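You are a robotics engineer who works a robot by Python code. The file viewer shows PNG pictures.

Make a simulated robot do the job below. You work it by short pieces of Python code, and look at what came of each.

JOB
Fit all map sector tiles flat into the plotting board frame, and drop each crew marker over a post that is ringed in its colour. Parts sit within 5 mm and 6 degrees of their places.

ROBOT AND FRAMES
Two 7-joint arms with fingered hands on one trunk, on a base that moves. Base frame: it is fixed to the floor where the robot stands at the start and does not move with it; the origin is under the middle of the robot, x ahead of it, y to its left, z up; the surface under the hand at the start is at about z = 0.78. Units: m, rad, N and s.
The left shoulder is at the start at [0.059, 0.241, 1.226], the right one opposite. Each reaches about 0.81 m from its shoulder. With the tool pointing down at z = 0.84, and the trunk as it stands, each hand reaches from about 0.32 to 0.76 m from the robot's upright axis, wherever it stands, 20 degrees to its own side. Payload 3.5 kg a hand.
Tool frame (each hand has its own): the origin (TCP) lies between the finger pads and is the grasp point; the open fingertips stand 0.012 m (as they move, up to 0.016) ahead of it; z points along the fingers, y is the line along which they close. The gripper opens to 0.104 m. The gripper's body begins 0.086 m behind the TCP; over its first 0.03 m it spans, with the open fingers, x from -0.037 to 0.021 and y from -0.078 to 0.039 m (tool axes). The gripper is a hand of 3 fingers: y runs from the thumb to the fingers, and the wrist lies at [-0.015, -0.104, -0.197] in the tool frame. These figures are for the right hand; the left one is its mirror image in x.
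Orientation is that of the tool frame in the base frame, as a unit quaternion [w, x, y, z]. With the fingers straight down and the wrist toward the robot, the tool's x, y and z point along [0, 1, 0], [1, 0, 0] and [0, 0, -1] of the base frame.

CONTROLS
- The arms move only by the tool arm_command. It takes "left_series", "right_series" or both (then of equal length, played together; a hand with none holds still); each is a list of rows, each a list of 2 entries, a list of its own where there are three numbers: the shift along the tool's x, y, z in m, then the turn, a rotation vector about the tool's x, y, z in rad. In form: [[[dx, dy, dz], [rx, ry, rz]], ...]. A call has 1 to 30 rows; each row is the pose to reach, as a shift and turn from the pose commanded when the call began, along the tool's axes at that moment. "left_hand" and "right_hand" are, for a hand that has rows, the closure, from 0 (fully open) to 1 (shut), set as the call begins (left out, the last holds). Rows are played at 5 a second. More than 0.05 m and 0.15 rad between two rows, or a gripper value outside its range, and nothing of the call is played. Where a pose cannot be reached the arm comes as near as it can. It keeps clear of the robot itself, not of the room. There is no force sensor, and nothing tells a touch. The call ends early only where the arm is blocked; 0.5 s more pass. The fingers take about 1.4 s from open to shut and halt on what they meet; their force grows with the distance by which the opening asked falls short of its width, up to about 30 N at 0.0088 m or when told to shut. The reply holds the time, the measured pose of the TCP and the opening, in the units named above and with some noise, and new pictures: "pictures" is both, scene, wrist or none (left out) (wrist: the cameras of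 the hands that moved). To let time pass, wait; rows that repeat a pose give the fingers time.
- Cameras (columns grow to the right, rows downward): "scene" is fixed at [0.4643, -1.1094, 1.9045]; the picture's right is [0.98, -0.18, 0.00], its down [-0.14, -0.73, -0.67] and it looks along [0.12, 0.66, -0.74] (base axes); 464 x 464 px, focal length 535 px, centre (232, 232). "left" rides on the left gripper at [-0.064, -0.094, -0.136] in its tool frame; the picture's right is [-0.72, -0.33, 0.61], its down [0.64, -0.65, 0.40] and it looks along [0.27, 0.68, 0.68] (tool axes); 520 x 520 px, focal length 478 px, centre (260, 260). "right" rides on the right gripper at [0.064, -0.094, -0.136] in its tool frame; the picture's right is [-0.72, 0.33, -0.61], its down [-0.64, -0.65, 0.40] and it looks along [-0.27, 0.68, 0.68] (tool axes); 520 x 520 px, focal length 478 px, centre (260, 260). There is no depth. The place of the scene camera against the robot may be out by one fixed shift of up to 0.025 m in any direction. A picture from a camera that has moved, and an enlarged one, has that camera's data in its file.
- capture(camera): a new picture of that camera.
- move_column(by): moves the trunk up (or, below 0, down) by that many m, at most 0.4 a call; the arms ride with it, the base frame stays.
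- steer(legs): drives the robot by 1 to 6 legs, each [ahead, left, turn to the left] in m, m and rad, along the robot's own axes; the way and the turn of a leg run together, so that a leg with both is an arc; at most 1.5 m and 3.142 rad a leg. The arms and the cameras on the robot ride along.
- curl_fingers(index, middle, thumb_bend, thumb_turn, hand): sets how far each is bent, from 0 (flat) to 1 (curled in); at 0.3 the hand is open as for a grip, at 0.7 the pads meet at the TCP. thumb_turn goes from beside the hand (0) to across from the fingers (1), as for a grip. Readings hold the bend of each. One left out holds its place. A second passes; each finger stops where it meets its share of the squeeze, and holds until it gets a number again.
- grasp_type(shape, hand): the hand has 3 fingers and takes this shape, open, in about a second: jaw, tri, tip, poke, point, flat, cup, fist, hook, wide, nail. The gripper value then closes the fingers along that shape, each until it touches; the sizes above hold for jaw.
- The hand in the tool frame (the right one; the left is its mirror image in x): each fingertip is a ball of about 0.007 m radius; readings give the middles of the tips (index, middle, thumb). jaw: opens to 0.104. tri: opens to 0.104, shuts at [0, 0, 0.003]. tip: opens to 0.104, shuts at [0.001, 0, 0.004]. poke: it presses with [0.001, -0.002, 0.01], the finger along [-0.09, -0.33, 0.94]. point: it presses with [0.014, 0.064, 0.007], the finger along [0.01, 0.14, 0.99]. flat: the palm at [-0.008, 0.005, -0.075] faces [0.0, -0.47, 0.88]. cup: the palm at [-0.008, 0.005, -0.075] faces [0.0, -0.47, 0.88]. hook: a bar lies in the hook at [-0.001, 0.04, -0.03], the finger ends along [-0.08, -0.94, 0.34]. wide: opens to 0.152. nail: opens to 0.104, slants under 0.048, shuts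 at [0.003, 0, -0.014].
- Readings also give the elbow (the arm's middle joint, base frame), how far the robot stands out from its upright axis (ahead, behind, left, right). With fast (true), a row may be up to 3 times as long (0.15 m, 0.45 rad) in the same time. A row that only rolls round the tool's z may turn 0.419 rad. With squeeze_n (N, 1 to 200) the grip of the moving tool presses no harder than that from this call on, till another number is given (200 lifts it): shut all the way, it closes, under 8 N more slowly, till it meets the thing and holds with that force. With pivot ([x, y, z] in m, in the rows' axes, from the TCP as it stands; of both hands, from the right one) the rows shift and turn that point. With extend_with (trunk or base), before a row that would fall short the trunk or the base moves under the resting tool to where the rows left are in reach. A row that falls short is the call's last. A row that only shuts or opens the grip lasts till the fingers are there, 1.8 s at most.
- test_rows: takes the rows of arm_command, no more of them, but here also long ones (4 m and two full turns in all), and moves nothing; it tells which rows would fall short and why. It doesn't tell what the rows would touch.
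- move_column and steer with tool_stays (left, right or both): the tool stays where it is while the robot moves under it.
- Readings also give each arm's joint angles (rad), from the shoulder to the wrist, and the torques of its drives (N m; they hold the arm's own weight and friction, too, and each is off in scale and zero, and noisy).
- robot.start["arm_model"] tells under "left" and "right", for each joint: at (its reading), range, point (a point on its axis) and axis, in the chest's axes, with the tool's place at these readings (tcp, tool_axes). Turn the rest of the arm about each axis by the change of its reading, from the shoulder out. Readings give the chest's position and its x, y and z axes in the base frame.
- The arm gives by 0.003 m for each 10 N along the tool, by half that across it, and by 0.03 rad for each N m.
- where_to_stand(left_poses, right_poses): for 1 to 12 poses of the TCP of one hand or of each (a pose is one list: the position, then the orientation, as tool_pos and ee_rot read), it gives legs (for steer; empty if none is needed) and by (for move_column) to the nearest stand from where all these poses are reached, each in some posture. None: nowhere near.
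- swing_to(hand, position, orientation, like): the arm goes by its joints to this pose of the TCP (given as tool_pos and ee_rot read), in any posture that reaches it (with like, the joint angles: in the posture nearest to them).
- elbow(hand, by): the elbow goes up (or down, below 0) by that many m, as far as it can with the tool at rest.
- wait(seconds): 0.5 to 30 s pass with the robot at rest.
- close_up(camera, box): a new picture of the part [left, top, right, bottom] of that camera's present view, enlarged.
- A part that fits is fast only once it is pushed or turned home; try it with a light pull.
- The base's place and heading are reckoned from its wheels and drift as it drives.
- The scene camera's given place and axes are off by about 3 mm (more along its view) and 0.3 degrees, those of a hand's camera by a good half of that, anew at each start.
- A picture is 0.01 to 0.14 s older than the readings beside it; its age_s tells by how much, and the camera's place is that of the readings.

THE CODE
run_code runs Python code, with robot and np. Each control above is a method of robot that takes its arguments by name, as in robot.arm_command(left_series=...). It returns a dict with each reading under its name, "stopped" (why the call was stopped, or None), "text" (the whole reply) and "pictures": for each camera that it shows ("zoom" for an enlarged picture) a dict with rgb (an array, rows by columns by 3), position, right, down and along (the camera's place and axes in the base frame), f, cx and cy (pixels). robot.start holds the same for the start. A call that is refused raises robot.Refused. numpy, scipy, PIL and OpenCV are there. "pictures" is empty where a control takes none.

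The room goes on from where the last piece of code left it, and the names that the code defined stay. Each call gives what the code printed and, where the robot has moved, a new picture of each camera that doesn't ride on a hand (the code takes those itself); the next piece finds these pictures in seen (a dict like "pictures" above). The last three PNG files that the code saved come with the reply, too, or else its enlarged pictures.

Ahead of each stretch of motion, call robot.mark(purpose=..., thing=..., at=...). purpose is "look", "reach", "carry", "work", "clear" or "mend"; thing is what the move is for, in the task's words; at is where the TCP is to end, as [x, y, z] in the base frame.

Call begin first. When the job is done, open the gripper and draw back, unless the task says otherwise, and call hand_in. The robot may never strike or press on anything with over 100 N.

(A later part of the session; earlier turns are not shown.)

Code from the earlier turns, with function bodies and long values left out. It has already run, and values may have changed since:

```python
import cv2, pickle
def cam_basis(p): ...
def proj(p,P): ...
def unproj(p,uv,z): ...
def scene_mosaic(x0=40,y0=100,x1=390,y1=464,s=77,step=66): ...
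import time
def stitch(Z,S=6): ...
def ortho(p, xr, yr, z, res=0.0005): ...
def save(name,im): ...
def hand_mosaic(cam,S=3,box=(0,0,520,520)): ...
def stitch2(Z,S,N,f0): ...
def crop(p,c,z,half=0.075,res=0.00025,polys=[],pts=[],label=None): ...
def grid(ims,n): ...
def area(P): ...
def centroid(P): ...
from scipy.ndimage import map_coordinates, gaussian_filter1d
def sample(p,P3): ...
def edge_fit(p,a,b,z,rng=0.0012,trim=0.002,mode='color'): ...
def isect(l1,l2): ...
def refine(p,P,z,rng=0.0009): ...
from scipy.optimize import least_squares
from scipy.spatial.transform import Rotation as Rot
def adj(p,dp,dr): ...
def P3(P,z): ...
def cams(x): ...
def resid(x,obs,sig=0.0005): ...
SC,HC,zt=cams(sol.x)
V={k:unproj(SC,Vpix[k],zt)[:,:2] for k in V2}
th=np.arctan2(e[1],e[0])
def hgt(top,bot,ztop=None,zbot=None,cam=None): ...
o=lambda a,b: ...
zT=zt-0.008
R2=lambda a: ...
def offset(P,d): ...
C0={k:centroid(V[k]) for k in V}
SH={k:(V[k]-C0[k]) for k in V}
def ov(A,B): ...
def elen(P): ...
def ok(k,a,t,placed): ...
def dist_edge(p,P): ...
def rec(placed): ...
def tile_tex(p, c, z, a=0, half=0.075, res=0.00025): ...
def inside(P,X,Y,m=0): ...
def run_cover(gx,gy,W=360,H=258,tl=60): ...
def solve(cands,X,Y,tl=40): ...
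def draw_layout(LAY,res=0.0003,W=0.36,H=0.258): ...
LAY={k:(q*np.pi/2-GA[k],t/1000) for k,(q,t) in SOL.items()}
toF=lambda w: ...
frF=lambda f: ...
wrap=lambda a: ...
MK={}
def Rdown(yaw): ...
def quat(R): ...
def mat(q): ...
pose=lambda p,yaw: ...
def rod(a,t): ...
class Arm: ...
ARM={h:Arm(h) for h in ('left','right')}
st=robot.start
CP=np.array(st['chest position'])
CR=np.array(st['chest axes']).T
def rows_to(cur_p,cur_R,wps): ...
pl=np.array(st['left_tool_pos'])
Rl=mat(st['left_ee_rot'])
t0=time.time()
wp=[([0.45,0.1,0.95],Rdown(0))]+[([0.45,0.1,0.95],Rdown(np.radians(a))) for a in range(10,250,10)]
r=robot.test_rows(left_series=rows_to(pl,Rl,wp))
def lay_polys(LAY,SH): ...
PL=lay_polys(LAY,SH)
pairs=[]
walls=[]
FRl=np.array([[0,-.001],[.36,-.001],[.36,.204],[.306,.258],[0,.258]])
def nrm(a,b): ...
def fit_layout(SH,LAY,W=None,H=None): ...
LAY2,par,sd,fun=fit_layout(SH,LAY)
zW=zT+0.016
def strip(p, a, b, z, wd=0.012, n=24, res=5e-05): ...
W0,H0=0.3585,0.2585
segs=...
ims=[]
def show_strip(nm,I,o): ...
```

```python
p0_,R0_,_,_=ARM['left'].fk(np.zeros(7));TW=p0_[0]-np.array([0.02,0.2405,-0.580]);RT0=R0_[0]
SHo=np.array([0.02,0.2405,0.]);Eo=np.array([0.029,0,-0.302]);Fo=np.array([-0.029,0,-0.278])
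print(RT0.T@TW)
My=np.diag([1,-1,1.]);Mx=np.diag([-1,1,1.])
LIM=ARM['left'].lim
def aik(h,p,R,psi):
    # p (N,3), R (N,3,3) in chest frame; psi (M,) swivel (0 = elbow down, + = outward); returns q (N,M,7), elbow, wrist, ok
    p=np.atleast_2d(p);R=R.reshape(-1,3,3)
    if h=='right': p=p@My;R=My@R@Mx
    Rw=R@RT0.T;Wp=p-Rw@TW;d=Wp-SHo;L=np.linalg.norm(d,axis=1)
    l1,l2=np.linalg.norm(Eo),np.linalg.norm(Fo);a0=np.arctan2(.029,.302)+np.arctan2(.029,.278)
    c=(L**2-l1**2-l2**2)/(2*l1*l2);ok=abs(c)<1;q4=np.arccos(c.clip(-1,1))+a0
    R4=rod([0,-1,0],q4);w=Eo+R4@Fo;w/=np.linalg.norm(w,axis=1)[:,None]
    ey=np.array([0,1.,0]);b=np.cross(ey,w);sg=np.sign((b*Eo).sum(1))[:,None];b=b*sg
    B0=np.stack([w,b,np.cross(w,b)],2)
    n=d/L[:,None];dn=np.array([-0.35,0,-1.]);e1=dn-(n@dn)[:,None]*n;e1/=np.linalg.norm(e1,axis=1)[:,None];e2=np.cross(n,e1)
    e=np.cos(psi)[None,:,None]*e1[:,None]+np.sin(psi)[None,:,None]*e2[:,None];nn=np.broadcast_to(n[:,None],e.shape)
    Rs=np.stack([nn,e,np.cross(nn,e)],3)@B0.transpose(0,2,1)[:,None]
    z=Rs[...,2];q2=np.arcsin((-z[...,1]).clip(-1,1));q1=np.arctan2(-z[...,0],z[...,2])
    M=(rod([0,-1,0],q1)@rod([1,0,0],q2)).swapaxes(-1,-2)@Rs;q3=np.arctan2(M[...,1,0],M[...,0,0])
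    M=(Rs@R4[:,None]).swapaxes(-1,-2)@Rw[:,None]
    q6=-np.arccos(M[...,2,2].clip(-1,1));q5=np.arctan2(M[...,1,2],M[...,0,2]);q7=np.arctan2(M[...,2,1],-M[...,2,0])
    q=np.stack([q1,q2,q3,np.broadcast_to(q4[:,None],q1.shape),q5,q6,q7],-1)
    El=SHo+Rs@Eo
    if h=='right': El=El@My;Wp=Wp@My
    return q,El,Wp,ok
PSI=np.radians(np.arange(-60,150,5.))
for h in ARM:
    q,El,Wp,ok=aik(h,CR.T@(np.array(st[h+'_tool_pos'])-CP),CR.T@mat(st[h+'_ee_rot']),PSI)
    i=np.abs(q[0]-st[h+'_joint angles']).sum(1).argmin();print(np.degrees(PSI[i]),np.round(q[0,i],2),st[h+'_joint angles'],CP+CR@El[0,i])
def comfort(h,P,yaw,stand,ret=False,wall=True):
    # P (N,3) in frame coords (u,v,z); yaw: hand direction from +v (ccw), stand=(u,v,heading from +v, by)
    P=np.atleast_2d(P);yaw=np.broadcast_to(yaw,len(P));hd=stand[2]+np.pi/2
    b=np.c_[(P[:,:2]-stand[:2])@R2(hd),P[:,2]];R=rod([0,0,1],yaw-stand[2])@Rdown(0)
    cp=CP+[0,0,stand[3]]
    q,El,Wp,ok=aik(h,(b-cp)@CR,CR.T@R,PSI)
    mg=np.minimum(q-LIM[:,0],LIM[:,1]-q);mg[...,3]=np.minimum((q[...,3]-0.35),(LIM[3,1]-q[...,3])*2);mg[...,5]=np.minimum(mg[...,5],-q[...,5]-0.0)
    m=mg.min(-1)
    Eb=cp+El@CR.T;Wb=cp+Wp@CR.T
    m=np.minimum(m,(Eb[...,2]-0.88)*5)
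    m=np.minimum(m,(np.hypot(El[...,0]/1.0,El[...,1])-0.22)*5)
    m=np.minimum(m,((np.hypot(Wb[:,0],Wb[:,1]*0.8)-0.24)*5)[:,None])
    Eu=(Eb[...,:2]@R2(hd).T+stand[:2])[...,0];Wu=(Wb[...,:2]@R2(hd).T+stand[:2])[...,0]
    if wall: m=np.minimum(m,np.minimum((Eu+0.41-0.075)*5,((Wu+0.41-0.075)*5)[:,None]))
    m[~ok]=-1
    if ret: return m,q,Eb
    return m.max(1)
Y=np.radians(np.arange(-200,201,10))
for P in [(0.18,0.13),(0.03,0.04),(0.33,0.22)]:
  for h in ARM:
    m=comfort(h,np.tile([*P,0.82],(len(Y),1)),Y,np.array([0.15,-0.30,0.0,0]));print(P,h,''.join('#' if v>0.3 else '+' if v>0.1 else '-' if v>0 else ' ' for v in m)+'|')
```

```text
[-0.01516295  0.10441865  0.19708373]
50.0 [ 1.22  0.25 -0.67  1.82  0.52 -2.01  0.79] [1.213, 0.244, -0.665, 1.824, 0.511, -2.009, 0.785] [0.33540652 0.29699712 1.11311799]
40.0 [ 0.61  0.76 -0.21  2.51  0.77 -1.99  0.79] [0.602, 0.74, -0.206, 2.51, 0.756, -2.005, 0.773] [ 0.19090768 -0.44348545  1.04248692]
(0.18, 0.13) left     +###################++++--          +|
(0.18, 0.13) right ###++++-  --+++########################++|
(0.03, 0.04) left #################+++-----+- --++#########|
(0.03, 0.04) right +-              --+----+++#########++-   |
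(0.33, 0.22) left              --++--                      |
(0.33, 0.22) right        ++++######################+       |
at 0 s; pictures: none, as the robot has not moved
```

```python
TP={k:toF(C0[k]) for k in range(14)};TG={k:LAY2[k][1] for k in range(14)};DR={k:wrap(LAY2[k][0]+th) for k in range(14)}
for nm,k in dict(g1=12,r1=0,g2=11,b1=7,r2=13,b2=3).items(): TP[nm]=toF(MK[nm]);TG[nm]=TG[k]
YS=np.radians(np.arange(-180,180,10.))
PSI=np.radians(np.arange(-30,130,10.))
def scan(stand):
    out={}
    keys=list(TP)
    for h in ARM:
        P=np.concatenate([np.tile([*TP[k],0.82],(36,1)) for k in keys]);a=comfort(h,P,np.tile(YS,len(keys)),stand).reshape(-1,36)
        P=np.concatenate([np.tile([*TG[k],0.825],(36,1)) for k in range(14)]);b=comfort(h,P,np.concatenate([YS+DR[k] for k in range(14)]),stand).reshape(-1,36)
        for i,k in enumerate(keys):
            m=np.minimum(a[i],b[i]) if i<14 else a[i]
            out[k,h]=(m.max(),np.degrees(YS[m.argmax()]))
    return out
t0=time.time();RES={}
for by in (0,-0.1):
  for u0 in np.arange(-0.1,0.51,0.05):
    for hd in range(-60,61,10):
        s_=(round(u0,2),-0.30,hd,by);RES[s_]=scan(np.array([u0,-0.30,np.radians(hd),by]))
print(time.time()-t0)
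keys=list(TP)
def good(s,thr): return frozenset(k for k in keys if max(RES[s][k,'left'][0],RES[s][k,'right'][0])>thr)
for thr in (0.1,0.2):
    gs={s:good(s,thr) for s in RES}
    print(thr,'never',[k for k in keys if not any(k in g for g in gs.values())])
    for s in sorted(gs,key=lambda s:-len(gs[s]))[:8]: print(s,len(gs[s]),[k for k in keys if k not in gs[s]])
for k in (2,0,5,3,9):
    print(k,sorted([(round(RES[s][k,h][0],2),h,RES[s][k,h][1].round(),tuple(map(float,s))) for s in RES for h in ARM],reverse=True)[:4])
```

```text
17.598772764205933
0.1 never []
(np.float64(0.0), -0.3, 50, 0) 20 []
(np.float64(0.2), -0.3, -60, 0) 20 []
(np.float64(0.2), -0.3, -50, 0) 20 []
(np.float64(0.25), -0.3, -50, 0) 20 []
(np.float64(-0.05), -0.3, 40, -0.1) 20 []
(np.float64(0.2), -0.3, -40, -0.1) 20 []
(np.float64(0.25), -0.3, -40, -0.1) 20 []
(np.float64(0.0), -0.3, 60, 0) 19 ['b2']
0.2 never []
(np.float64(0.2), -0.3, -50, 0) 19 [6]
(np.float64(0.25), -0.3, -50, 0) 19 [2]
(np.float64(0.25), -0.3, -40, 0) 19 [2]
(np.float64(0.2), -0.3, -40, -0.1) 19 [12]
(np.float64(0.3), -0.3, -30, -0.1) 19 [2]
(np.float64(-0.05), -0.3, 30, 0) 18 [0, 2]
(np.float64(0.0), -0.3, 30, 0) 18 [0, 2]
(np.float64(0.0), -0.3, 50, 0) 18 [3, 6]
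2 [(np.float64(0.63), 'left', np.float64(0.0), (-0.1, -0.3, -60.0, -0.1)), (np.float64(0.56), 'left', np.float64(0.0), (0.0, -0.3, -60.0, 0.0)), (np.float64(0.55), 'left', np.float64(0.0), (0.0, -0.3, -50.0, -0.1)), (np.float64(0.54), 'left', np.float64(-10.0), (-0.05, -0.3, -60.0, -0.1))]
0 [(np.float64(0.57), 'right', np.float64(50.0), (-0.1, -0.3, 40.0, 0.0)), (np.float64(0.56), 'right', np.float64(90.0), (-0.1, -0.3, 60.0, 0.0)), (np.float64(0.55), 'right', np.float64(90.0), (-0.05, -0.3, 60.0, 0.0)), (np.float64(0.55), 'right', np.float64(70.0), (-0.05, -0.3, 50.0, 0.0))]
5 [(np.float64(0.71), 'right', np.float64(50.0), (0.15, -0.3, 60.0, 0.0)), (np.float64(0.64), 'right', np.float64(60.0), (0.2, -0.3, 60.0, 0.0)), (np.float64(0.64), 'right', np.float64(50.0), (0.1, -0.3, 50.0, 0.0)), (np.float64(0.64), 'left', np.float64(120.0), (0.45, -0.3, -30.0, 0.0))]
3 [(np.float64(0.69), 'left', np.float64(70.0), (0.35, -0.3, 10.0, -0.1)), (np.float64(0.66), 'left', np.float64(60.0), (0.4, -0.3, 0.0, -0.1)), (np.float64(0.66), 'left', np.float64(60.0), (0.35, -0.3, 0.0, 0.0)), (np.float64(0.66), 'left', np.float64(60.0), (0.35, -0.3, 0.0, -0.1))]
9 [(np.float64(0.97), 'right', np.float64(-50.0), (0.0, -0.3, 40.0, 0.0)), (np.float64(0.92), 'right', np.float64(-40.0), (0.05, -0.3, 40.0, 0.0)), (np.float64(0.92), 'right', np.float64(-50.0), (-0.05, -0.3, 30.0, 0.0)), (np.float64(0.91), 'right', np.float64(-30.0), (0.1, -0.3, 40.0, 0.0))]
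at 0 s; pictures: none, as the robot has not moved
```

```python
def path_ok(h,k,y0,dr,stand,n=9):
    s=np.linspace(0,1,n);P=np.c_[TP[k]+s[:,None]*(TG[k]-TP[k]),np.r_[0.815,np.full(n-2,0.87),0.822]]
    m,q,E=comfort(h,P,y0+s*dr,stand,ret=True)
    # best continuous swivel path
    b=m[0].copy()
    for i in range(1,n):
        dq=np.abs(q[i][:,None]-q[i-1][None]).max(-1)
        b=np.minimum(m[i],np.where(dq<0.9,b[None],-1).max(1))
    return b.max()
def detail(stand,keys=range(14)):
    print(stand);s=np.array([stand[0],stand[1],np.radians(stand[2]),stand[3]]);o=''
    for k in keys:
        o+='%s:'%k
        for h in ARM:
            drs=[DR[k]]+([DR[k]-2*np.pi*np.sign(DR[k])] if abs(DR[k])>2.2 else []) if k in DR else [0]
            c=[]
            for dr in drs:
                a=np.minimum(comfort(h,np.tile([*TP[k],.815],(36,1)),YS,s),comfort(h,np.tile([*TG[k],.822],(36,1)),YS+dr,s))
                c+=[(path_ok(h,k,y,dr,s),y,dr) for y in YS[a>0.05]]
            if c:
                b=max(c)
                if b[0]>0: o+=' %s %.2f(%d>%d)'%(h[0].upper(),b[0],round(np.degrees(b[1])),round(np.degrees(b[1]+b[2])))
        o+=' | '
    print(o)
for s in [(0.25,-0.3,-40,-0.1),(0.22,-0.3,-45,0),(0.3,-0.3,-30,-0.1),(0.28,-0.3,0,0),(0.282,-0.44,21.8,0),(0.15,-0.3,10,0),(0.1,-0.3,22,-0.1),(0.1,-0.3,-25,-0.1)]: detail(s,keys)
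```

```text
(0.25, -0.3, -40, -0.1)
0: L 0.18(20>-5) | 1: | 2: L 0.15(50>-169) | 3: L 0.12(0>-157) | 4: | 5: L 0.16(80>-152) | 6: | 7: L 0.55(-20>-150) | 8: L 0.35(-140>-86) | 9: L 0.32(50>-123) | 10: | 11: L 0.76(-40>-127) | 12: | 13: L 0.63(160>260) R 0.21(-70>30) | g1: L 0.11(-120>-120) | r1: L 0.40(-70>-70) | g2: L 0.50(-60>-60) | b1: L 0.50(-100>-100) | r2: L 0.30(10>10) | b2: R 0.32(40>40) | 
(0.22, -0.3, -45, 0)
0: L 0.39(40>15) | 1: L 0.17(-10>44) | 2: L 0.23(10>-209) | 3: L 0.25(10>-147) | 4: L 0.18(-160>-70) | 5: L 0.23(20>-212) | 6: L 0.04(170>267) | 7: L 0.71(-20>-150) | 8: L 0.47(-120>-66) | 9: L 0.45(-40>-213) | 10: | 11: L 0.47(-40>-127) | 12: | 13: L 0.69(170>270) R 0.12(-80>20) | g1: L 0.31(-110>-110) | r1: L 0.55(-60>-60) | g2: L 0.63(-40>-40) | b1: L 0.57(-90>-90) | r2: L 0.32(-30>-30) | b2: R 0.14(10>10) | 
(0.3, -0.3, -30, -0.1)
0: L 0.29(50>25) | 1: L 0.08(-10>44) | 2: | 3: L 0.25(10>-147) | 4: | 5: L 0.21(100>-132) | 6: | 7: L 0.72(0>-130) | 8: L 0.28(-120>-66) | 9: L 0.37(60>-113) | 10: | 11: L 0.66(-50>-137) | 12: L 0.18(160>243) | 13: L 0.62(170>270) R 0.12(-70>30) | g1: L 0.24(-110>-110) | r1: L 0.51(-70>-70) | g2: L 0.53(-40>-40) | b1: L 0.60(-90>-90) | r2: L 0.31(0>0) | b2: L 0.09(-100>-100) R 0.43(70>70) | 
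(0.28, -0.3, 0, 0)
0: | 1: | 2: | 3: L 0.60(60>-97) | 4: L 0.50(-100>-10) | 5: L 0.38(120>-112) | 6: L 0.54(-160>-63) | 7: L 0.50(10>-120) | 8: L 0.44(-20>34) | 9: | 10: L 0.08(-40>49) R 0.58(10>99) | 11: R 0.35(60>-27) | 12: R 0.35(0>83) | 13: L 0.33(-90>10) R 0.44(60>160) | g1: L 0.53(-50>-50) | r1: L 0.81(-10>-10) | g2: | b1: R 0.47(30>30) | r2: R 0.33(-10>-10) | b2: R 0.67(90>90) | 
(0.282, -0.44, 21.8, 0)
0: | 1: | 2: | 3: | 4: | 5: | 6: L 0.09(-70>27) | 7: | 8: | 9: | 10: R 0.87(10>99) | 11: R 0.15(30>-57) | 12: R 0.74(10>93) | 13: R 0.43(20>120) | g1: | r1: | g2: | b1: | r2: | b2: R 0.77(50>50) | 
(0.15, -0.3, 10, 0)
0: | 1: | 2: | 3: L 0.24(90>-67) | 4: L 0.41(-120>-30) R 0.16(60>150) | 5: L 0.12(-180>-52) | 6: L 0.41(170>267) R 0.28(80>177) | 7: | 8: R 0.70(10>64) | 9: R 0.39(-40>147) | 10: R 0.88(50>139) | 11: R 0.45(40>-47) | 12: R 0.74(60>143) | 13: R 0.58(60>160) | g1: L 0.47(-60>-60) | r1: L 0.65(0>0) | g2: | b1: R 0.64(40>40) | r2: R 0.57(-10>-10) | b2: R 0.36(70>70) | 
(0.1, -0.3, 22, -0.1)
0: | 1: | 2: | 3: | 4: L 0.30(-110>-20) R 0.73(60>150) | 5: R 0.17(90>218) | 6: L 0.09(-160>-63) R 0.54(90>187) | 7: R 0.51(-40>190) | 8: R 0.80(40>94) | 9: R 0.73(-30>157) | 10: R 0.60(70>159) | 11: R 0.36(50>-37) | 12: R 0.36(60>143) | 13: R 0.28(50>150) | g1: L 0.35(-60>-60) R 0.42(110>110) | r1: L 0.39(-30>-30) R 0.71(60>60) | g2: R 0.16(20>20) | b1: R 0.50(70>70) | r2: R 0.29(40>40) | b2: | 
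(0.1, -0.3, -25, -0.1)
0: L 0.23(20>-5) | 1: L 0.32(-20>34) | 2: | 3: L 0.09(0>-157) | 4: L 0.32(160>250) | 5: | 6: L 0.21(140>237) | 7: L 0.58(0>-130) | 8: L 0.62(-80>-26) | 9: L 0.09(-30>-203) | 10: R 0.68(-10>79) | 11: | 12: R 0.47(-10>73) | 13: L 0.25(-90>10) R 0.58(0>100) | g1: L 0.38(-160>-160) | r1: L 0.42(-140>-140) | g2: L 0.59(-50>-50) | b1: | r2: | b2: R 0.49(10>10) |
at 0 s; pictures: none, as the robot has not moved
```

```python
def best_for(k,s,hands=('left','right')):
    best=(-1,None,0,0)
    for h in hands:
        drs=[DR[k]]+([DR[k]-2*np.pi*np.sign(DR[k])] if abs(DR[k])>2.2 else []) if k in DR else [0]
        a0=comfort(h,np.tile([*TP[k],.815],(36,1)),YS,s)
        if a0.max()<=best[0]: continue
        for dr in drs:
            a=np.minimum(a0,comfort(h,np.tile([*TG[k],.822],(36,1)),YS+dr,s))
            for i in np.argsort(-a):
                if a[i]<=max(best[0],0): break
                m=path_ok(h,k,YS[i],dr,s)
                if m>best[0]: best=(m,h,YS[i],dr)
    return best
t0=time.time();outA=[];outB=[]
for by in (0,-0.05,-0.1):
  for u0 in (0.1,0.15,0.2,0.25):
    for hd in (-60,-52,-45,-38,-30):
        s=np.array([u0,-0.295,np.radians(hd),by]);m=[best_for(k,s,['left'])[0] for k in (0,9,2,1)];outA.append((round(min(m),2),u0,hd,by,np.round(m,2)))
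for x in sorted(outA,key=lambda x:-x[0])[:6]: print(x)
print(time.time()-t0)
KB=[12,10,11,8,6,13,3,'g1','r1','g2','b1','r2','b2',4,5,7]
for by in (0,-0.05,-0.1):
  for u0 in (0.15,0.2,0.25,0.3):
    for hd in (-20,-15,-10,-5,0,10):
        if time.time()-t0>300: break
        s=np.array([u0,-0.295,np.radians(hd),by]);m=[best_for(k,s)[0] for k in KB];outB.append((round(min(m[:13]),2),u0,hd,by,np.round(m,2)))
for x in sorted(outB,key=lambda x:-x[0])[:6]: print(x)
print(time.time()-t0)
```

```text
(np.float64(0.21), 0.1, -45, 0, array([0.31, 0.69, 0.36, 0.21]))
(np.float64(0.2), 0.1, -38, -0.05, array([0.26, 0.59, 0.34, 0.2 ]))
(np.float64(0.2), 0.15, -30, -0.1, array([0.27, 0.55, 0.2 , 0.26]))
(np.float64(0.17), 0.15, -45, 0, array([0.31, 0.69, 0.38, 0.17]))
(np.float64(0.17), 0.25, -45, 0, array([0.33, 0.38, 0.18, 0.17]))
(np.float64(0.16), 0.2, -45, 0, array([0.35, 0.52, 0.31, 0.16]))
3.0818686485290527
(np.float64(0.34), 0.25, -5, -0.05, array([0.34, 0.6 , 0.36, 0.49, 0.41, 0.41, 0.45, 0.51, 0.65, 0.38, 0.51,
       0.36, 0.63, 0.46, 0.23, 0.85]))
(np.float64(0.32), 0.2, -5, -0.05, array([0.49, 0.72, 0.4 , 0.43, 0.36, 0.52, 0.37, 0.46, 0.58, 0.4 , 0.55,
       0.32, 0.6 , 0.44, 0.12, 0.79]))
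(np.float64(0.32), 0.25, -5, -0.1, array([0.32, 0.6 , 0.43, 0.5 , 0.33, 0.35, 0.41, 0.5 , 0.6 , 0.52, 0.52,
       0.5 , 0.59, 0.39, 0.19, 0.82]))
(np.float64(0.27), 0.2, -5, -0.1, array([0.46, 0.72, 0.44, 0.51, 0.3 , 0.4 , 0.27, 0.41, 0.53, 0.52, 0.61,
       0.47, 0.58, 0.39, 0.07, 0.74]))
(np.float64(0.27), 0.2, 0, -0.1, array([0.5 , 0.78, 0.47, 0.42, 0.35, 0.4 , 0.27, 0.43, 0.54, 0.29, 0.67,
       0.58, 0.5 , 0.39, 0.1 , 0.71]))
(np.float64(0.27), 0.25, 0, -0.1, array([0.36, 0.68, 0.51, 0.46, 0.39, 0.34, 0.4 , 0.48, 0.61, 0.27, 0.66,
       0.55, 0.56, 0.45, 0.2 , 0.78]))
14.05002760887146
at 0 s; pictures: none, as the robot has not moved
```

```python
r=fun[:52].reshape(-1,2)
bad=[(p,np.round(x,1)) for p,x in zip(pairs,r) if abs(x).max()>0.4]+[(p,np.round(x,1)) for p,x in zip(walls,fun[52:].reshape(-1,2)) if abs(x).max()>0.4]
print(bad)
def estrip(p,a,b,z,wd=0.003):
    nn=nrm(a,b);L=np.linalg.norm(b-a);s=np.linspace(-0.003/L,1+0.003/L,620);o=np.arange(wd,-wd,-0.0001)
    P=a+s[None,:,None]*(b-a)+o[:,None,None]*nn
    uv=proj(p,P3(P,z)).astype(np.float32)-.5
    im=cv2.remap(p['rgb'],uv[...,0],uv[...,1],cv2.INTER_CUBIC);im[30,::6]=(255,0,255);return im
ims=[]
for p,_ in bad:
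    for k,i in ([p[:2],p[2:]] if len(p)==4 else [p[:2]]*2):
        P=SH[k]+C0[k];im=estrip(SC,P[i],P[(i+1)%len(P)],zt);cv2.putText(im,'%d.%d'%(k,i),(3,14),0,0.5,(255,255,0),1);ims.append(np.vstack([im,im[:4]*0]))
save('a.png',cv2.resize(grid(ims,2),None,fx=1.3,fy=1.3))
```

```text
[((3, 0, 13, 4), array([-0.2,  0.7])), ((3, 1, 6, 0), array([ 0.9, -0.8])), ((4, 3, 9, 4), array([ 0.6, -0.1])), ((7, 3, 8, 2), array([ 0.8, -0.2])), ((1, 2, 5, 3), array([ 0.5, -2.2])), ((5, 4, 7, 4), array([ 0.5, -0.2])), ((9, 1, 4), array([-0.1,  0.5]))]
at 0 s; pictures: a.png
```

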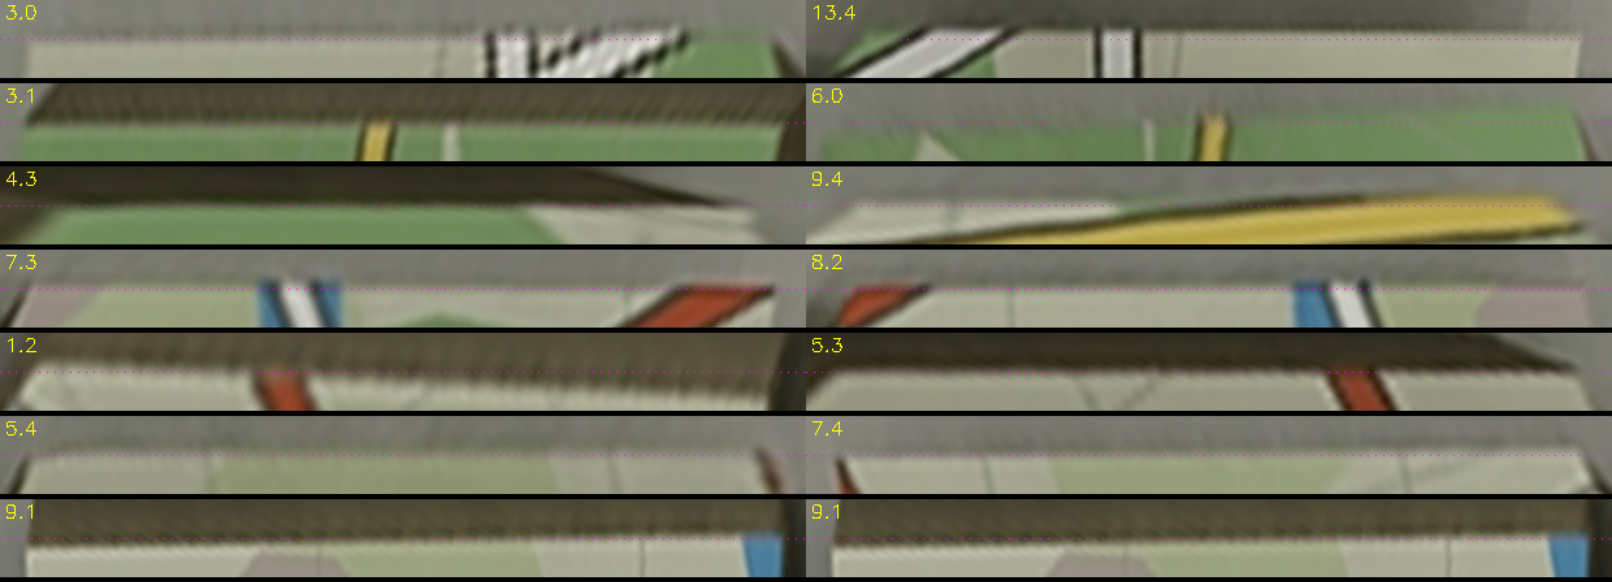

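```python
def edge_fit2(p,a,b,z,rng=0.0015,trim=0.002,sig=4,mask=None):
    L=np.linalg.norm(b-a);n=nrm(a,b);t=(b-a)/L
    s=np.arange(trim,L-trim,0.0004);o=np.arange(-rng-0.002,rng+0.00201,0.00005)
    P=a+s[:,None,None]*t+o[None,:,None]*n
    uv=(p(P) if callable(p) else proj(p,P3(P,z))).astype(np.float32)-.5
    I=cv2.remap(mask if callable(p) else p['rgb'],uv[...,0],uv[...,1],cv2.INTER_CUBIC).astype(np.float32)
    I=gaussian_filter1d(I,1.5,axis=0)
    Y=I.mean(2);C=np.stack([Y,2.5*(I[...,1]-I[...,2]),2.5*(I[...,0]-I[...,1])],-1)
    G=gaussian_filter1d(C,sig,axis=1,order=1);G[...,0]=np.where(G[...,0]<0,G[...,0],0.3*G[...,0])
    g=np.linalg.norm(G,axis=2);g=g/(g.max(1,keepdims=True)+0.3)
    oo=np.arange(-rng,rng+1e-9,0.00005);fr=s/L;ar=np.arange(len(s))
    idx=((oo[:,None,None]*(1-fr)+oo[None,:,None]*fr)-o[0])/0.00005;i0=np.floor(idx).astype(int);w=idx-i0
    sc=(g[ar,i0]*(1-w)+g[ar,i0+1]*w).mean(-1);i,j=np.unravel_index(sc.argmax(),sc.shape)
    return a+oo[i]*n,b+oo[j]*n,sc.max()
Vn={}
for k in range(14):
    P=V[k].copy()
    for rng in (0.002,0.0008):
        ls=[edge_fit2(SC,P[i],P[(i+1)%len(P)],zt,rng) for i in range(len(P))];P=np.array([isect(ls[i-1],ls[i]) for i in range(len(P))])
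    Vn[k]=P
SHn={k:Vn[k]-C0[k] for k in Vn}
LAY3,par,sd,fun=fit_layout(SHn,LAY2);print(par*1000);print(np.round(fun,1))
r=fun[:52].reshape(-1,2)
bad=[(p,np.round(x,1)) for p,x in zip(pairs,r) if abs(x).max()>0.3]+[(p,np.round(x,1)) for p,x in zip(walls,fun[52:].reshape(-1,2)) if abs(x).max()>0.3]
print(bad)
ims=[]
for k in range(14):
    P=Vn[k]
    for i in range(len(P)):
        im=estrip(SC,P[i],P[(i+1)%len(P)],zt)[8:52];im=cv2.resize(im,(360,44),interpolation=cv2.INTER_AREA);im[22,::5]=(255,0,255);cv2.putText(im,'%d.%d'%(k,i),(3,12),0,0.45,(255,255,0),1);ims.append(np.pad(im,((0,3),(0,4),(0,0))))
save('a.png',grid(ims,4))
```

```text
[  1.28195825 358.7096661  258.58864804  54.74341479]
[ 0.1  0.1  0.  -0.  -0.   0.  -0.1  0.1  0.1 -0.  -0.1 -0.  -0.1 -0.1
 -0.1  0.  -0.1 -0.1  0.1 -0.  -0.1  3.  -0.   0.1  0.3 -0.2  0.4 -0.
  0.1  0.1  0.  -0.  -0.1 -0.1  0.1 -0.  -0.1 -0.   0.1 -0.1  0.1  0.1
 -0.1 -0.1  0.  -0.   0.  -0.2  0.1  0.  -0.1 -0.1  0.  -0.   0.   0.2
  0.   0.  -0.1 -0.1  0.3 -0.  -0.  -0.2  0.  -0.   0.   0.1  0.1 -0.
 -0.   0.  -0.   0.2 -0.  -0.1 -0.   0.1 -0.1 -0.1 -0.   0. ]
[((4, 3, 9, 4), array([-0.1,  3. ])), ((7, 3, 8, 2), array([ 0.4, -0. ])), ((6, 4, 0), array([ 0.3, -0. ]))]
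at 0 s; pictures: a.png
```

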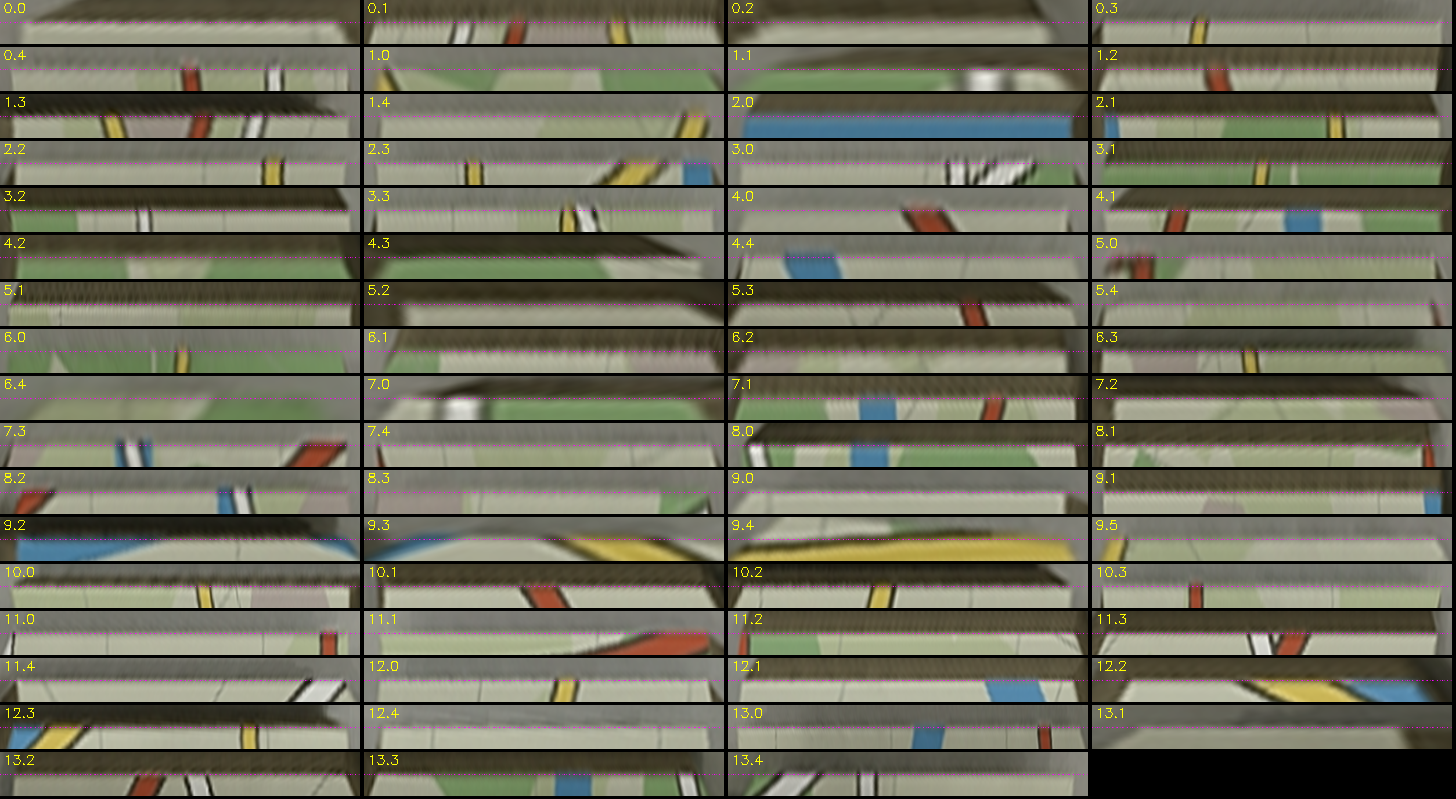

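```python
PL=lay_polys(LAY3,SHn);g0=par[0]
lines={k:[(P[i].copy(),P[(i+1)%len(P)].copy()) for i in range(len(P))] for k,P in PL.items()}
for k,i,j,e in pairs:
    a,b=lines[k][i];c,d=lines[j][e];n=nrm(a,b)
    w=0 if (k,j)==(4,9) else 0.5
    da=((d-a)@n-g0)*w;db=((c-b)@n-g0)*w
    a2,b2=a+da*n,b+db*n;lines[k][i]=(a2,b2);n=nrm(a2,b2);lines[j][e]=(b2+g0*n,a2+g0*n)
POLY={k:np.array([isect(l[i-1],l[i]) for i in range(len(l))])-LAY3[k][1] for k,l in lines.items()}
print({k:np.round(centroid(POLY[k])*1000,1) for k in POLY})
# board pose and opening
O=frF(np.array([0.0016-0.0033*0.13,0.00015+0.0033*0.18]));th=th-0.0033
WB,HB,CB=0.35905,0.2594,0.0535
FRAME=np.array([[0,0],[WB,0],[WB,HB-CB],[WB-CB,HB],[0,HB]])
NOM={k:(LAY3[k][1]-par[1:3]/2)*[1-0.00205,1-0.0014]+[WB/2,HB/2] for k in range(14)}
def mkT(p,yaw=0,R=None):
    T=np.eye(4);T[:3,:3]=rod([0,0,1],yaw) if R is None else R;T[:3,3]=p;return T
TT={k:mkT([*C0[k],zt],-LAY3[k][0]) for k in range(14)}
yawof=lambda T:np.arctan2(T[1,0]-T[0,1],T[0,0]+T[1,1])
RESO=0.00025;HALF=0.072;gN=int(round(2*HALF/RESO));gg=(np.arange(gN)+.5)*RESO-HALF;GX,GY=np.meshgrid(gg,gg)
PH_=0.027;PR_=0.0059
def ap(T,P): return P@T[:3,:3].T+T[:3,3]
def warp(cam,T,X=GX,Y=GY):
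    uv=proj(cam,ap(T,np.stack([X,Y,0*X],-1))).astype(np.float32)-.5
    h,w=cam['rgb'].shape[:2];ok=(uv[...,0]>2)&(uv[...,1]>2)&(uv[...,0]<w-3)&(uv[...,1]<h-3)
    im=cv2.remap(cam['rgb'],uv[...,0],uv[...,1],cv2.INTER_LINEAR)
    if 'mask' in cam: ok&=cv2.remap(cam['mask'],uv[...,0],uv[...,1],cv2.INTER_NEAREST)>0
    return im,ok&(im.max(-1)>0)
def postmask(cam,T,X=GX,Y=GY,r=PR_+0.0015):
    c=np.linalg.inv(T)@np.r_[cam['position'],1];e=-c[:2]*(PH_+0.001)/(c[2]-PH_)
    s=np.clip((X*e[0]+Y*e[1])/(e@e),0,1);return np.hypot(X-s*e[0],Y-s*e[1])>r*(1+s*PH_/(c[2]-PH_))
TEX={};PM={k:inside(POLY[k],GX,GY,0.0009) for k in POLY}
for k in range(14):
    im,ok=warp(SC,TT[k]);TEX[k]=(im,ok&PM[k]&postmask(SC,TT[k]))
def feat(im): 
    L=np.log(im.astype(np.float32)+25);Y=L.mean(2);return np.stack([Y,1.5*(L[...,1]-L[...,2]),1.5*(L[...,0]-L[...,1])],-1)
def nblur(F,m,s):
    return cv2.GaussianBlur(F*m[...,None],(0,0),s)/(cv2.GaussianBlur(m,(0,0),s)[...,None]+1e-4)
def vis_mask(k,im,ok,tol=0.33,blur=3):
    t,m=TEX[k];m=m&ok
    if m.sum()<500: return m
    D=cv2.GaussianBlur(feat(im)-feat(t),(0,0),blur)
    sel=m&(im.mean(-1)>0.6*np.percentile(im.mean(-1)[m],80))
    D=D-np.median(D[sel],0);bad=(np.linalg.norm(D*[0.8,1.3,1.3],axis=-1)>tol)&m
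    bad=cv2.morphologyEx(bad.astype(np.uint8),cv2.MORPH_OPEN,cv2.getStructuringElement(cv2.MORPH_ELLIPSE,(15,15)))
    return m&~(cv2.dilate(bad,cv2.getStructuringElement(cv2.MORPH_ELLIPSE,(15,15)))>0)
def matches(k,cam,T,s1=2.0):
    # normal-flow constraints between template and picture: returns local points, gradient, residual, weight
    im,ok=warp(cam,T);ok&=postmask(cam,T);m=vis_mask(k,im,ok,blur=max(3,s1*1.5))
    if m.sum()<2000: return None
    mf=m.astype(np.float32);A=feat(TEX[k][0]);B=feat(im)
    A=nblur(A,mf,s1)-nblur(A,mf,s1*3.5);B=nblur(B,mf,s1)-nblur(B,mf,s1*3.5)
    me=cv2.erode(m.astype(np.uint8),np.ones((5,5),np.uint8))>0;me[1::2]=False;me[:,1::2]=False
    if me.sum()<200: return None
    ga=np.clip(np.sqrt((A[me]**2).sum(0)/((B[me]**2).sum(0)+1e-9)),0.6,1.6);B=B*ga
    M=(A+B)/2;gy,gx=np.gradient(M,RESO,axis=(0,1))
    r=(B-A)[me];G=np.stack([gx[me],gy[me]],-1)
    e=np.sqrt(cv2.GaussianBlur((A**2).sum(-1)*mf,(0,0),s1*2.5))[me];d=np.sqrt(cv2.GaussianBlur(((B-A)**2).sum(-1)*mf,(0,0),s1*2))[me]
    s0=0.006+0.25*e
    w=1/(s0**2+d**2)/(1+(d/(2.5*s0))**2)
    Hh=np.einsum('nci,ncj,n->nij',G,G,w);b=-np.einsum('nci,nc,n->ni',G,r,w)
    ncc=(A[me]*B[me]).sum()/np.sqrt((A[me]**2).sum()*(B[me]**2).sum())
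    sc=1/(10*s1**2)
    return np.stack([GX[me],GY[me],0*GX[me]],-1),Hh*sc,b*sc,ncc,m.sum()/PM[k].sum()
def info(k,cam,T,s1):
    # 6x6 information for a tile pose change [dt, dr about tile origin] in world axes
    r=matches(k,cam,T,s1)
    if r is None: return None
    X,Hh,b,ncc,fr=r;R=T[:3,:3];Xw=X@R.T;d=Xw+T[:3,3]-cam['position'];n=R[:,2]
    Pj=R.T[None,:2]@(np.eye(3)-d[:,:,None]*n[None,None]/(d@n)[:,None,None])
    S=np.zeros((len(X),3,6));S[:,:,:3]=np.eye(3);S[:,0,4]=Xw[:,2];S[:,0,5]=-Xw[:,1];S[:,1,3]=-Xw[:,2];S[:,1,5]=Xw[:,0];S[:,2,3]=Xw[:,1];S[:,2,4]=-Xw[:,0]
    J=Pj@S
    return np.einsum('nia,nij,njb->ab',J,Hh,J,optimize=True),np.einsum('nia,ni->a',J,b),ncc,fr
def upd(T,x):
    T=T.copy();T[:3,3]+=x[:3];T[:3,:3]=Rot.from_rotvec(x[3:]).as_matrix()@T[:3,:3];return T
def dif(T,T0): return np.r_[T[:3,3]-T0[:3,3],Rot.from_matrix(T[:3,:3]@T0[:3,:3].T).as_rotvec()]
FLAT=np.array([.01,.01,1e-6,1e-6,1e-6,.2]);FREE=np.array([.01,.01,.003,.05,.05,.2])
def coarse(k,cam,T,rng=0.008,arng=8,astep=2):
    st_=3;t,m=TEX[k];best=(-1,T)
    def prep(im,m):
        F=feat(im);mf=m.astype(np.float32);F=(nblur(F,mf,3)-nblur(F,mf,14))*mf[...,None];F=F/(np.sqrt(cv2.GaussianBlur((F**2).sum(-1),(0,0),10))[...,None]+0.03);return np.ascontiguousarray(F[1::st_,1::st_])
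    A=prep(t,m);n=int(rng/RESO/st_)
    for a in np.radians(np.arange(-arng,arng+.01,astep)):
        T1=upd(T,np.r_[0,0,0,T[:3,2]*a]);im,ok=warp(cam,T1);B=prep(im,ok&(im.mean(-1)>45))
        C=cv2.matchTemplate(np.pad(B,((n,n),(n,n),(0,0))),A,cv2.TM_CCORR)/(A**2).sum()
        i,j=np.unravel_index(C.argmax(),C.shape)
        if C.max()>best[0]: best=(C.max(),upd(T1,np.r_[T1[:3,:3]@np.array([j-n,i-n,0])*RESO*st_,0,0,0]))
    return best[1],best[0]
def track(k,cams_,T,sig=FLAT,T0=None,scales=(5,3,3,2,2,2),search=0):
    T0=T.copy() if T0 is None else T0
    if search: T,_=coarse(k,cams_[0],T,search)
    for s1 in scales:
        Hs=np.diag(1/sig**2);bs=-dif(T,T0)/sig**2;q=[]
        for cam in cams_:
            r=info(k,cam,T,s1)
            if r: Hs=Hs+r[0];bs=bs+r[1];q.append((round(float(r[2]),2),round(float(r[3]),2)))
            else: q.append(None)
        x=np.linalg.solve(Hs,bs);T=upd(T,x)
    return T,np.sqrt(np.diag(np.linalg.inv(Hs))),q
fmt=lambda x:np.r_[np.round(x[:3]*1000,2),np.round(np.degrees(x[3:]),2)]
np.set_printoptions(suppress=True,linewidth=170)
t0=time.time()
for h,ks in (('L',(1,2,4,7,6,3)),('R',(7,8,10,2,9))):
    for k in ks:
        T,sd,q=track(k,[HC[h]],TT[k],search=0.005);print(h,k,fmt(dif(T,TT[k])),fmt(sd),q)
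print(time.time()-t0)
```

```text
{0: array([-0.2,  0.1]), 1: array([-0.2, -0.5]), 2: array([ 0.1, -0.1]), 3: array([0.1, 0. ]), 4: array([ 0. , -0.1]), 5: array([ 0.1, -0.1]), 6: array([0.2, 0.2]), 7: array([0.1, 0. ]), 8: array([-0.1, -0.1]), 9: array([ 0.3, -0.2]), 10: array([ 0. , -0.1]), 11: array([-0.,  0.]), 12: array([ 0. , -0.1]), 13: array([-0. , -0.4])}
L 1 [ 0.18 -0.    0.   -0.   -0.    0.05] [0.04 0.03 0.   0.   0.   0.06] [(0.98, 0.79)]
L 2 [ 0.46 -0.26  0.   -0.   -0.    0.04] [0.04 0.04 0.   0.   0.   0.08] [(0.97, 0.76)]
L 4 [ 0.12 -0.05 -0.    0.    0.    0.05] [0.05 0.04 0.   0.   0.   0.08] [(0.98, 0.82)]
L 7 [ 0.34 -0.32  0.   -0.    0.    0.04] [0.03 0.03 0.   0.   0.   0.05] [(0.99, 0.82)]
L 6 [ 0.12 -0.09  0.    0.   -0.    0.03] [0.06 0.05 0.   0.   0.   0.1 ] [(0.91, 0.67)]
L 3 [ 0.01 -0.01 -0.    0.    0.    0.02] [0.04 0.04 0.   0.   0.   0.07] [(0.97, 0.58)]
R 7 [ 1.   -0.18 -0.    0.    0.   -0.17] [0.03 0.03 0.   0.   0.   0.06] [(0.99, 0.82)]
R 8 [ 0.7  -0.14  0.    0.    0.   -0.15] [0.05 0.03 0.   0.   0.   0.05] [(0.99, 0.82)]
R 10 [ 0.32  0.07  0.   -0.   -0.   -0.12] [0.05 0.03 0.   0.   0.   0.08] [(0.99, 0.58)]
R 2 [ 0.77 -0.49  0.    0.   -0.   -0.12] [0.05 0.04 0.   0.   0.   0.08] [(0.96, 0.78)]
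R 9 [ 0.4  -0.16 -0.    0.    0.   -0.13] [0.06 0.07 0.   0.   0.   0.13] [(0.99, 0.42)]
35.27150201797485
at 0 s; pictures: none, as the robot has not moved
```

```python
TP.update({k:toF(C0[k]) for k in range(14)});TG.update({k:NOM[k] for k in range(14)});DR={k:wrap(th-yawof(TT[k])) for k in range(14)}
def table(k,s,h):
    drs=[DR[k]]+([DR[k]-2*np.pi*np.sign(DR[k])] if abs(DR[k])>2.0 else []) if k in DR else [0]
    for dr in drs:
        o=[(round(np.degrees(y)),round(float(path_ok(h,k,y,dr,s)),2)) for y in YS];o=[x for x in o if x[1]>0.05]
        if o: print(k,h,round(np.degrees(dr)),o)
sA=np.array([0.14,-0.295,np.radians(-38),-0.05])
for k in (0,9,2,1,5,4,7): table(k,sA,'left')
def emul(h,seq,s,S=st):
    # seq of (u,v,z,yaw deg from +v); emulate stand s at the present base place
    bx,by_,bh=S['robot x, y, heading'];wp=[];last=None
    dz=s[3]-(S['chest position'][2]-1.228)
    for u,v,z,y in seq:
        b=R2(bh)@((np.array([u,v])-s[:2])@R2(s[2]+np.pi/2))+[bx,by_];cur=np.r_[b,z-dz,np.radians(y)-s[2]+bh]
        n=1 if last is None else int(np.ceil(abs(cur[3]-last[3])/1.5+1e-6))
        for i in range(1,n+1):
            c=cur if last is None else last+(cur-last)*i/n;wp.append((c[:3],Rdown(c[3])))
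        last=cur
    r=robot.test_rows(**{h+'_series':rows_to(np.array(S[h+'_tool_pos']),mat(S[h+'_ee_rot']),wp)});return len(wp),r['text'].split('\n')[0]
def seq(k,y,dr=None):
    dr=np.degrees(DR[k]) if dr is None else dr
    return [(*TP[k],0.87,y),(*TP[k],0.805,y),(*TP[k],0.87,y),(*TG[k],0.87,y+dr),(*TG[k],0.812,y+dr),(*TG[k],0.87,y+dr)]
print(emul('left',seq(0,20)+seq(9,-30),sA))
print(emul('left',seq(9,-30)+seq(2,0,np.degrees(DR[2])-360),sA))
print(emul('left',seq(2,0,np.degrees(DR[2])-360)+seq(1,-15),sA))
```

```text
0 left -25 [(10, 0.13), (20, 0.2), (30, 0.19), (40, 0.21), (50, 0.26), (60, 0.15), (70, 0.09)]
9 left -173 [(-90, 0.14), (-80, 0.31), (-70, 0.32), (-60, 0.37), (-50, 0.43), (-40, 0.43), (-30, 0.5), (-20, 0.5), (-10, 0.58), (0, 0.66), (10, 0.57), (20, 0.52), (30, 0.41)]
2 left -219 [(-20, 0.2), (-10, 0.32), (0, 0.33), (10, 0.39), (20, 0.34), (30, 0.24)]
1 left 54 [(-80, 0.07), (-70, 0.06), (-30, 0.1), (-20, 0.07), (-10, 0.09)]
5 left -232 [(10, 0.09), (20, 0.16), (30, 0.12)]
4 left 90 [(-180, 0.23), (-170, 0.15), (130, 0.09), (140, 0.13), (150, 0.18), (160, 0.18), (170, 0.16)]
7 left -130 [(-130, 0.17), (-120, 0.34), (-110, 0.37), (-100, 0.42), (-90, 0.47), (-80, 0.47), (-70, 0.51), (-60, 0.6), (-50, 0.65), (-40, 0.66), (-30, 0.66), (-20, 0.65), (-10, 0.65), (0, 0.65), (10, 0.65), (20, 0.63), (30, 0.54), (40, 0.42), (50, 0.33), (60, 0.23), (70, 0.16), (80, 0.11), (90, 0.1), (100, 0.12), (110, 0.17), (120, 0.14), (130, 0.06)]
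(14, 'every row is in reach')
(18, 'left hand would fall short: row 16 (row 16: joint 4 at its end (1 is at the shoulder); short by 0.115 m and 3.403 rad; another posture of the arm reaches the last pose; with extend_with the robot looks for a place from which the rows are in reach)')
(16, 'left hand would fall short: row 6, 9 (row 6: joint 4 at its end (1 is at the shoulder); short by 0.115 m and 3.403 rad; another posture of the arm reaches the last pose; with extend_with the robot looks for a place from which the rows are in reach)')
at 0 s; pictures: scene
```

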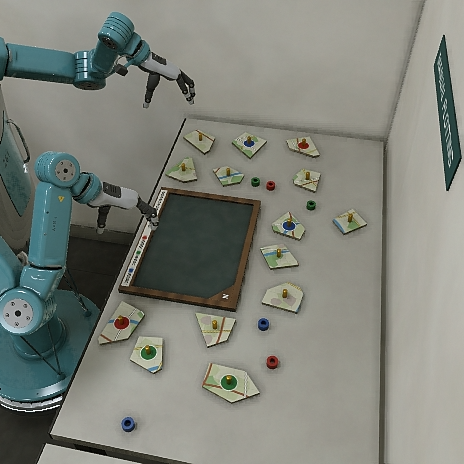

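```python
def rows_to(cur_p,cur_R,wps):
    out=[];prev=np.zeros(3)
    for p,R in wps:
        rv=Rot.from_matrix(cur_R.T@R).as_rotvec();a=np.linalg.norm(rv)
        if a>1e-3:
            alt=rv/a*(a-2*np.pi)
            if np.linalg.norm(alt-prev)<np.linalg.norm(rv-prev): rv=alt
        prev=rv;out.append([[float(v) for v in cur_R.T@(np.array(p)-cur_p)],[float(v) for v in rv]])
    return out
print(emul('left',seq(9,-10)+seq(2,10,np.degrees(DR[2])-360),sA))
print(emul('left',seq(2,10,np.degrees(DR[2])-360)+seq(1,-15),sA))
print(emul('left',seq(0,30)+seq(9,0),sA))
for s in [(0.12,-0.295,-40,-0.05),(0.15,-0.295,-30,-0.05),(0.12,-0.295,-30,-0.05),(0.15,-0.285,-28,-0.08),(0.15,-0.285,-25,-0.1)]:
    s=np.array([s[0],s[1],np.radians(s[2]),s[3]]);print(s,[(k,round(b[0],2),round(np.degrees(b[2]))) for k in (0,9,2,1,5,4) for b in [best_for(k,s,['left'])]])
sB=np.array([0.25,-0.295,np.radians(-5),-0.05])
for k in (1,5,4,12,7,10,11,8,6,13,3):
    for h in ARM: table(k,sB,h)
```

```text
(18, 'every row is in reach')
(16, 'every row is in reach')
(14, 'every row is in reach')
[ 0.12      -0.295     -0.6981317 -0.05     ] [(0, np.float64(0.23), 50), (9, np.float64(0.64), 0), (2, np.float64(0.44), 10), (1, np.float64(0.11), -30), (5, np.float64(0.11), 10), (4, np.float64(0.24), -180)]
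[ 0.15       -0.295      -0.52359878 -0.05      ] [(0, np.float64(0.37), 40), (9, np.float64(0.59), -10), (2, -1, 0), (1, np.float64(0.29), -20), (5, np.float64(0.26), 10), (4, np.float64(0.36), 170)]
[ 0.12       -0.295      -0.52359878 -0.05      ] [(0, np.float64(0.31), 30), (9, np.float64(0.48), -30), (2, -1, 0), (1, np.float64(0.32), -40), (5, np.float64(0.16), 0), (4, np.float64(0.33), 160)]
[ 0.15       -0.285      -0.48869219 -0.08      ] [(0, np.float64(0.29), 40), (9, np.float64(0.57), -10), (2, np.float64(0.2), 0), (1, np.float64(0.25), -20), (5, np.float64(0.17), 0), (4, np.float64(0.28), 160)]
[ 0.15       -0.285      -0.43633231 -0.1       ] [(0, np.float64(0.28), 30), (9, np.float64(0.55), -10), (2, np.float64(0.05), 0), (1, np.float64(0.31), -20), (5, np.float64(0.13), 0), (4, np.float64(0.28), 170)]
1 left 54 [(-10, 0.1), (0, 0.29), (10, 0.3), (20, 0.21), (30, 0.14), (40, 0.06)]
5 left 128 [(-170, 0.1), (-160, 0.18), (-150, 0.11)]
5 left -232 [(80, 0.22), (90, 0.22), (100, 0.21), (110, 0.2), (120, 0.17), (130, 0.2), (140, 0.1)]
4 left 90 [(-180, 0.22), (-170, 0.31), (-160, 0.37), (-150, 0.42), (-140, 0.46), (-130, 0.46), (-120, 0.35), (-110, 0.26), (-100, 0.2), (-90, 0.16), (-80, 0.16), (-70, 0.16), (-60, 0.17), (-50, 0.18), (-40, 0.19), (-30, 0.12), (170, 0.14)]
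12 right 83 [(-50, 0.06), (-40, 0.11), (-30, 0.16), (-20, 0.24), (-10, 0.25), (0, 0.28), (10, 0.35), (20, 0.33), (30, 0.28), (40, 0.23), (50, 0.16), (60, 0.07)]
7 left -130 [(-60, 0.19), (-50, 0.43), (-40, 0.5), (-30, 0.59), (-20, 0.63), (-10, 0.74), (0, 0.77), (10, 0.85), (20, 0.82), (30, 0.76), (40, 0.68), (50, 0.56), (60, 0.38), (70, 0.08)]
10 right 89 [(-50, 0.09), (-40, 0.17), (-30, 0.25), (-20, 0.34), (-10, 0.43), (0, 0.52), (10, 0.6), (20, 0.56), (30, 0.52), (40, 0.46), (50, 0.4), (60, 0.33), (70, 0.26), (80, 0.19), (90, 0.12)]
11 right -87 [(20, 0.14), (30, 0.22), (40, 0.29), (50, 0.36), (60, 0.26)]
8 left 54 [(-70, 0.07), (-60, 0.37), (-50, 0.49), (-40, 0.49), (-30, 0.41), (-20, 0.35), (-10, 0.3), (0, 0.26), (10, 0.22), (20, 0.13), (30, 0.06)]
6 left 97 [(-180, 0.37), (-170, 0.38), (-160, 0.35), (-150, 0.32), (-140, 0.22), (-130, 0.12), (120, 0.07), (130, 0.15), (140, 0.22), (150, 0.3), (160, 0.36), (170, 0.41)]
13 left 100 [(-140, 0.13), (-130, 0.2), (-120, 0.26), (-110, 0.3), (-100, 0.33), (-90, 0.34), (-80, 0.29), (-70, 0.24), (-60, 0.2), (-50, 0.16), (-40, 0.12), (-30, 0.09)]
13 right 100 [(-60, 0.07), (30, 0.07), (40, 0.19), (50, 0.3), (60, 0.42), (70, 0.37), (80, 0.31), (90, 0.27), (100, 0.23), (110, 0.18), (120, 0.09)]
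3 left -158 [(-10, 0.07), (0, 0.16), (10, 0.25), (20, 0.34), (30, 0.43), (40, 0.45), (50, 0.33), (60, 0.23), (70, 0.14), (80, 0.08), (90, 0.06), (100, 0.06), (110, 0.09), (120, 0.12), (130, 0.06)]
at 0 s; pictures: scene
```

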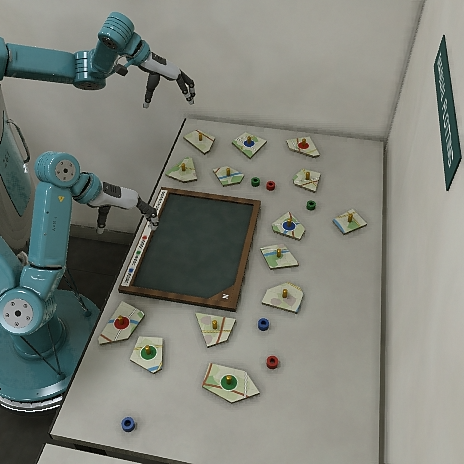

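```python
S=dict(st)
def keep(r):
    global S
    S=dict(S);S.update({k:v for k,v in r.items() if k not in('pictures',)});return r
E=np.eye(4)   # odometry frame -> world (scene) frame
def base_now():
    x,y,h=S['robot x, y, heading'];p=ap(E,np.array([x,y,0.]));return p[:2],h+yawof(E)
def leg_to(s):
    p,h=base_now();d=R2(-h)@(frF(s[:2])-p);a=wrap(s[2]+th+np.pi/2-h)
    k=np.sinc(a/2/np.pi);v=R2(-a/2)@d/k;return [float(v[0]),float(v[1]),float(a)]
sA=np.array([0.16,-0.295,np.radians(-38),-0.05])
leg=leg_to(sA);print(leg)
robot.mark(purpose='reach',thing='map sector tile with red ring, far left',at=[*map(float,C0[0]),0.807])
r=keep(robot.steer(legs=[leg]));print(r['text'])
p,h=base_now();print(toF(p),np.degrees(h-th-np.pi/2))
```

```text
[0.13025798439458813, 0.14993156186325118, -1.0476720976856537]
time_s: 3.1
left_tool_pos: [0.5456, -0.3437, 1.1093]
left_ee_rot: [0.0, 0.965, 0.261, 0.0]
left_finger_gap: 0.1039
left_shape: jaw
left_bend: [0.3, 0.3, 0.3, 0.97]
left_fingertips: [[-0.0057, 0.0581, 0.0029], [0.011, 0.0592, 0.0034], [0.0005, -0.0592, 0.0019]]
left_joint angles: [1.213, 0.244, -0.665, 1.824, 0.511, -2.009, 0.785]
left_joint torques: [14.4, -1.17, 6.1, 0.65, -0.41, 0.61, -0.01]
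left_elbow: [0.6072, -0.0721, 1.1129]
right_tool_pos: [0.1624, -0.4043, 1.0424]
right_ee_rot: [-0.001, 0.965, 0.261, -0.001]
right_finger_gap: 0.1036
right_shape: jaw
right_bend: [0.3, 0.3, 0.3, 0.97]
right_fingertips: [[0.0053, 0.0577, 0.0028], [-0.0105, 0.059, 0.004], [0.0007, -0.0594, 0.0026]]
right_joint angles: [0.602, 0.74, -0.206, 2.51, 0.756, -2.005, 0.773]
right_joint torques: [8.02, 4.25, 2.98, 1.27, -0.44, 0.36, 0.05]
right_elbow: [-0.101, -0.3179, 1.0396]
trunk travel left (down, up): [-0.323, 0.431]
robot x, y, heading: [0.1855, 0.0708, -1.047]
stands out: [0.614, 0.24, 0.363, 0.512]
chest position: [0.2044, 0.0346, 1.229]
chest axes: [[0.4996, -0.8593, -0.1097], [0.8645, 0.5027, -0.0002], [0.0553, -0.0947, 0.994]]
[ 0.14710761 -0.29365359] -37.961491639191514
at 3 s; pictures: scene
```

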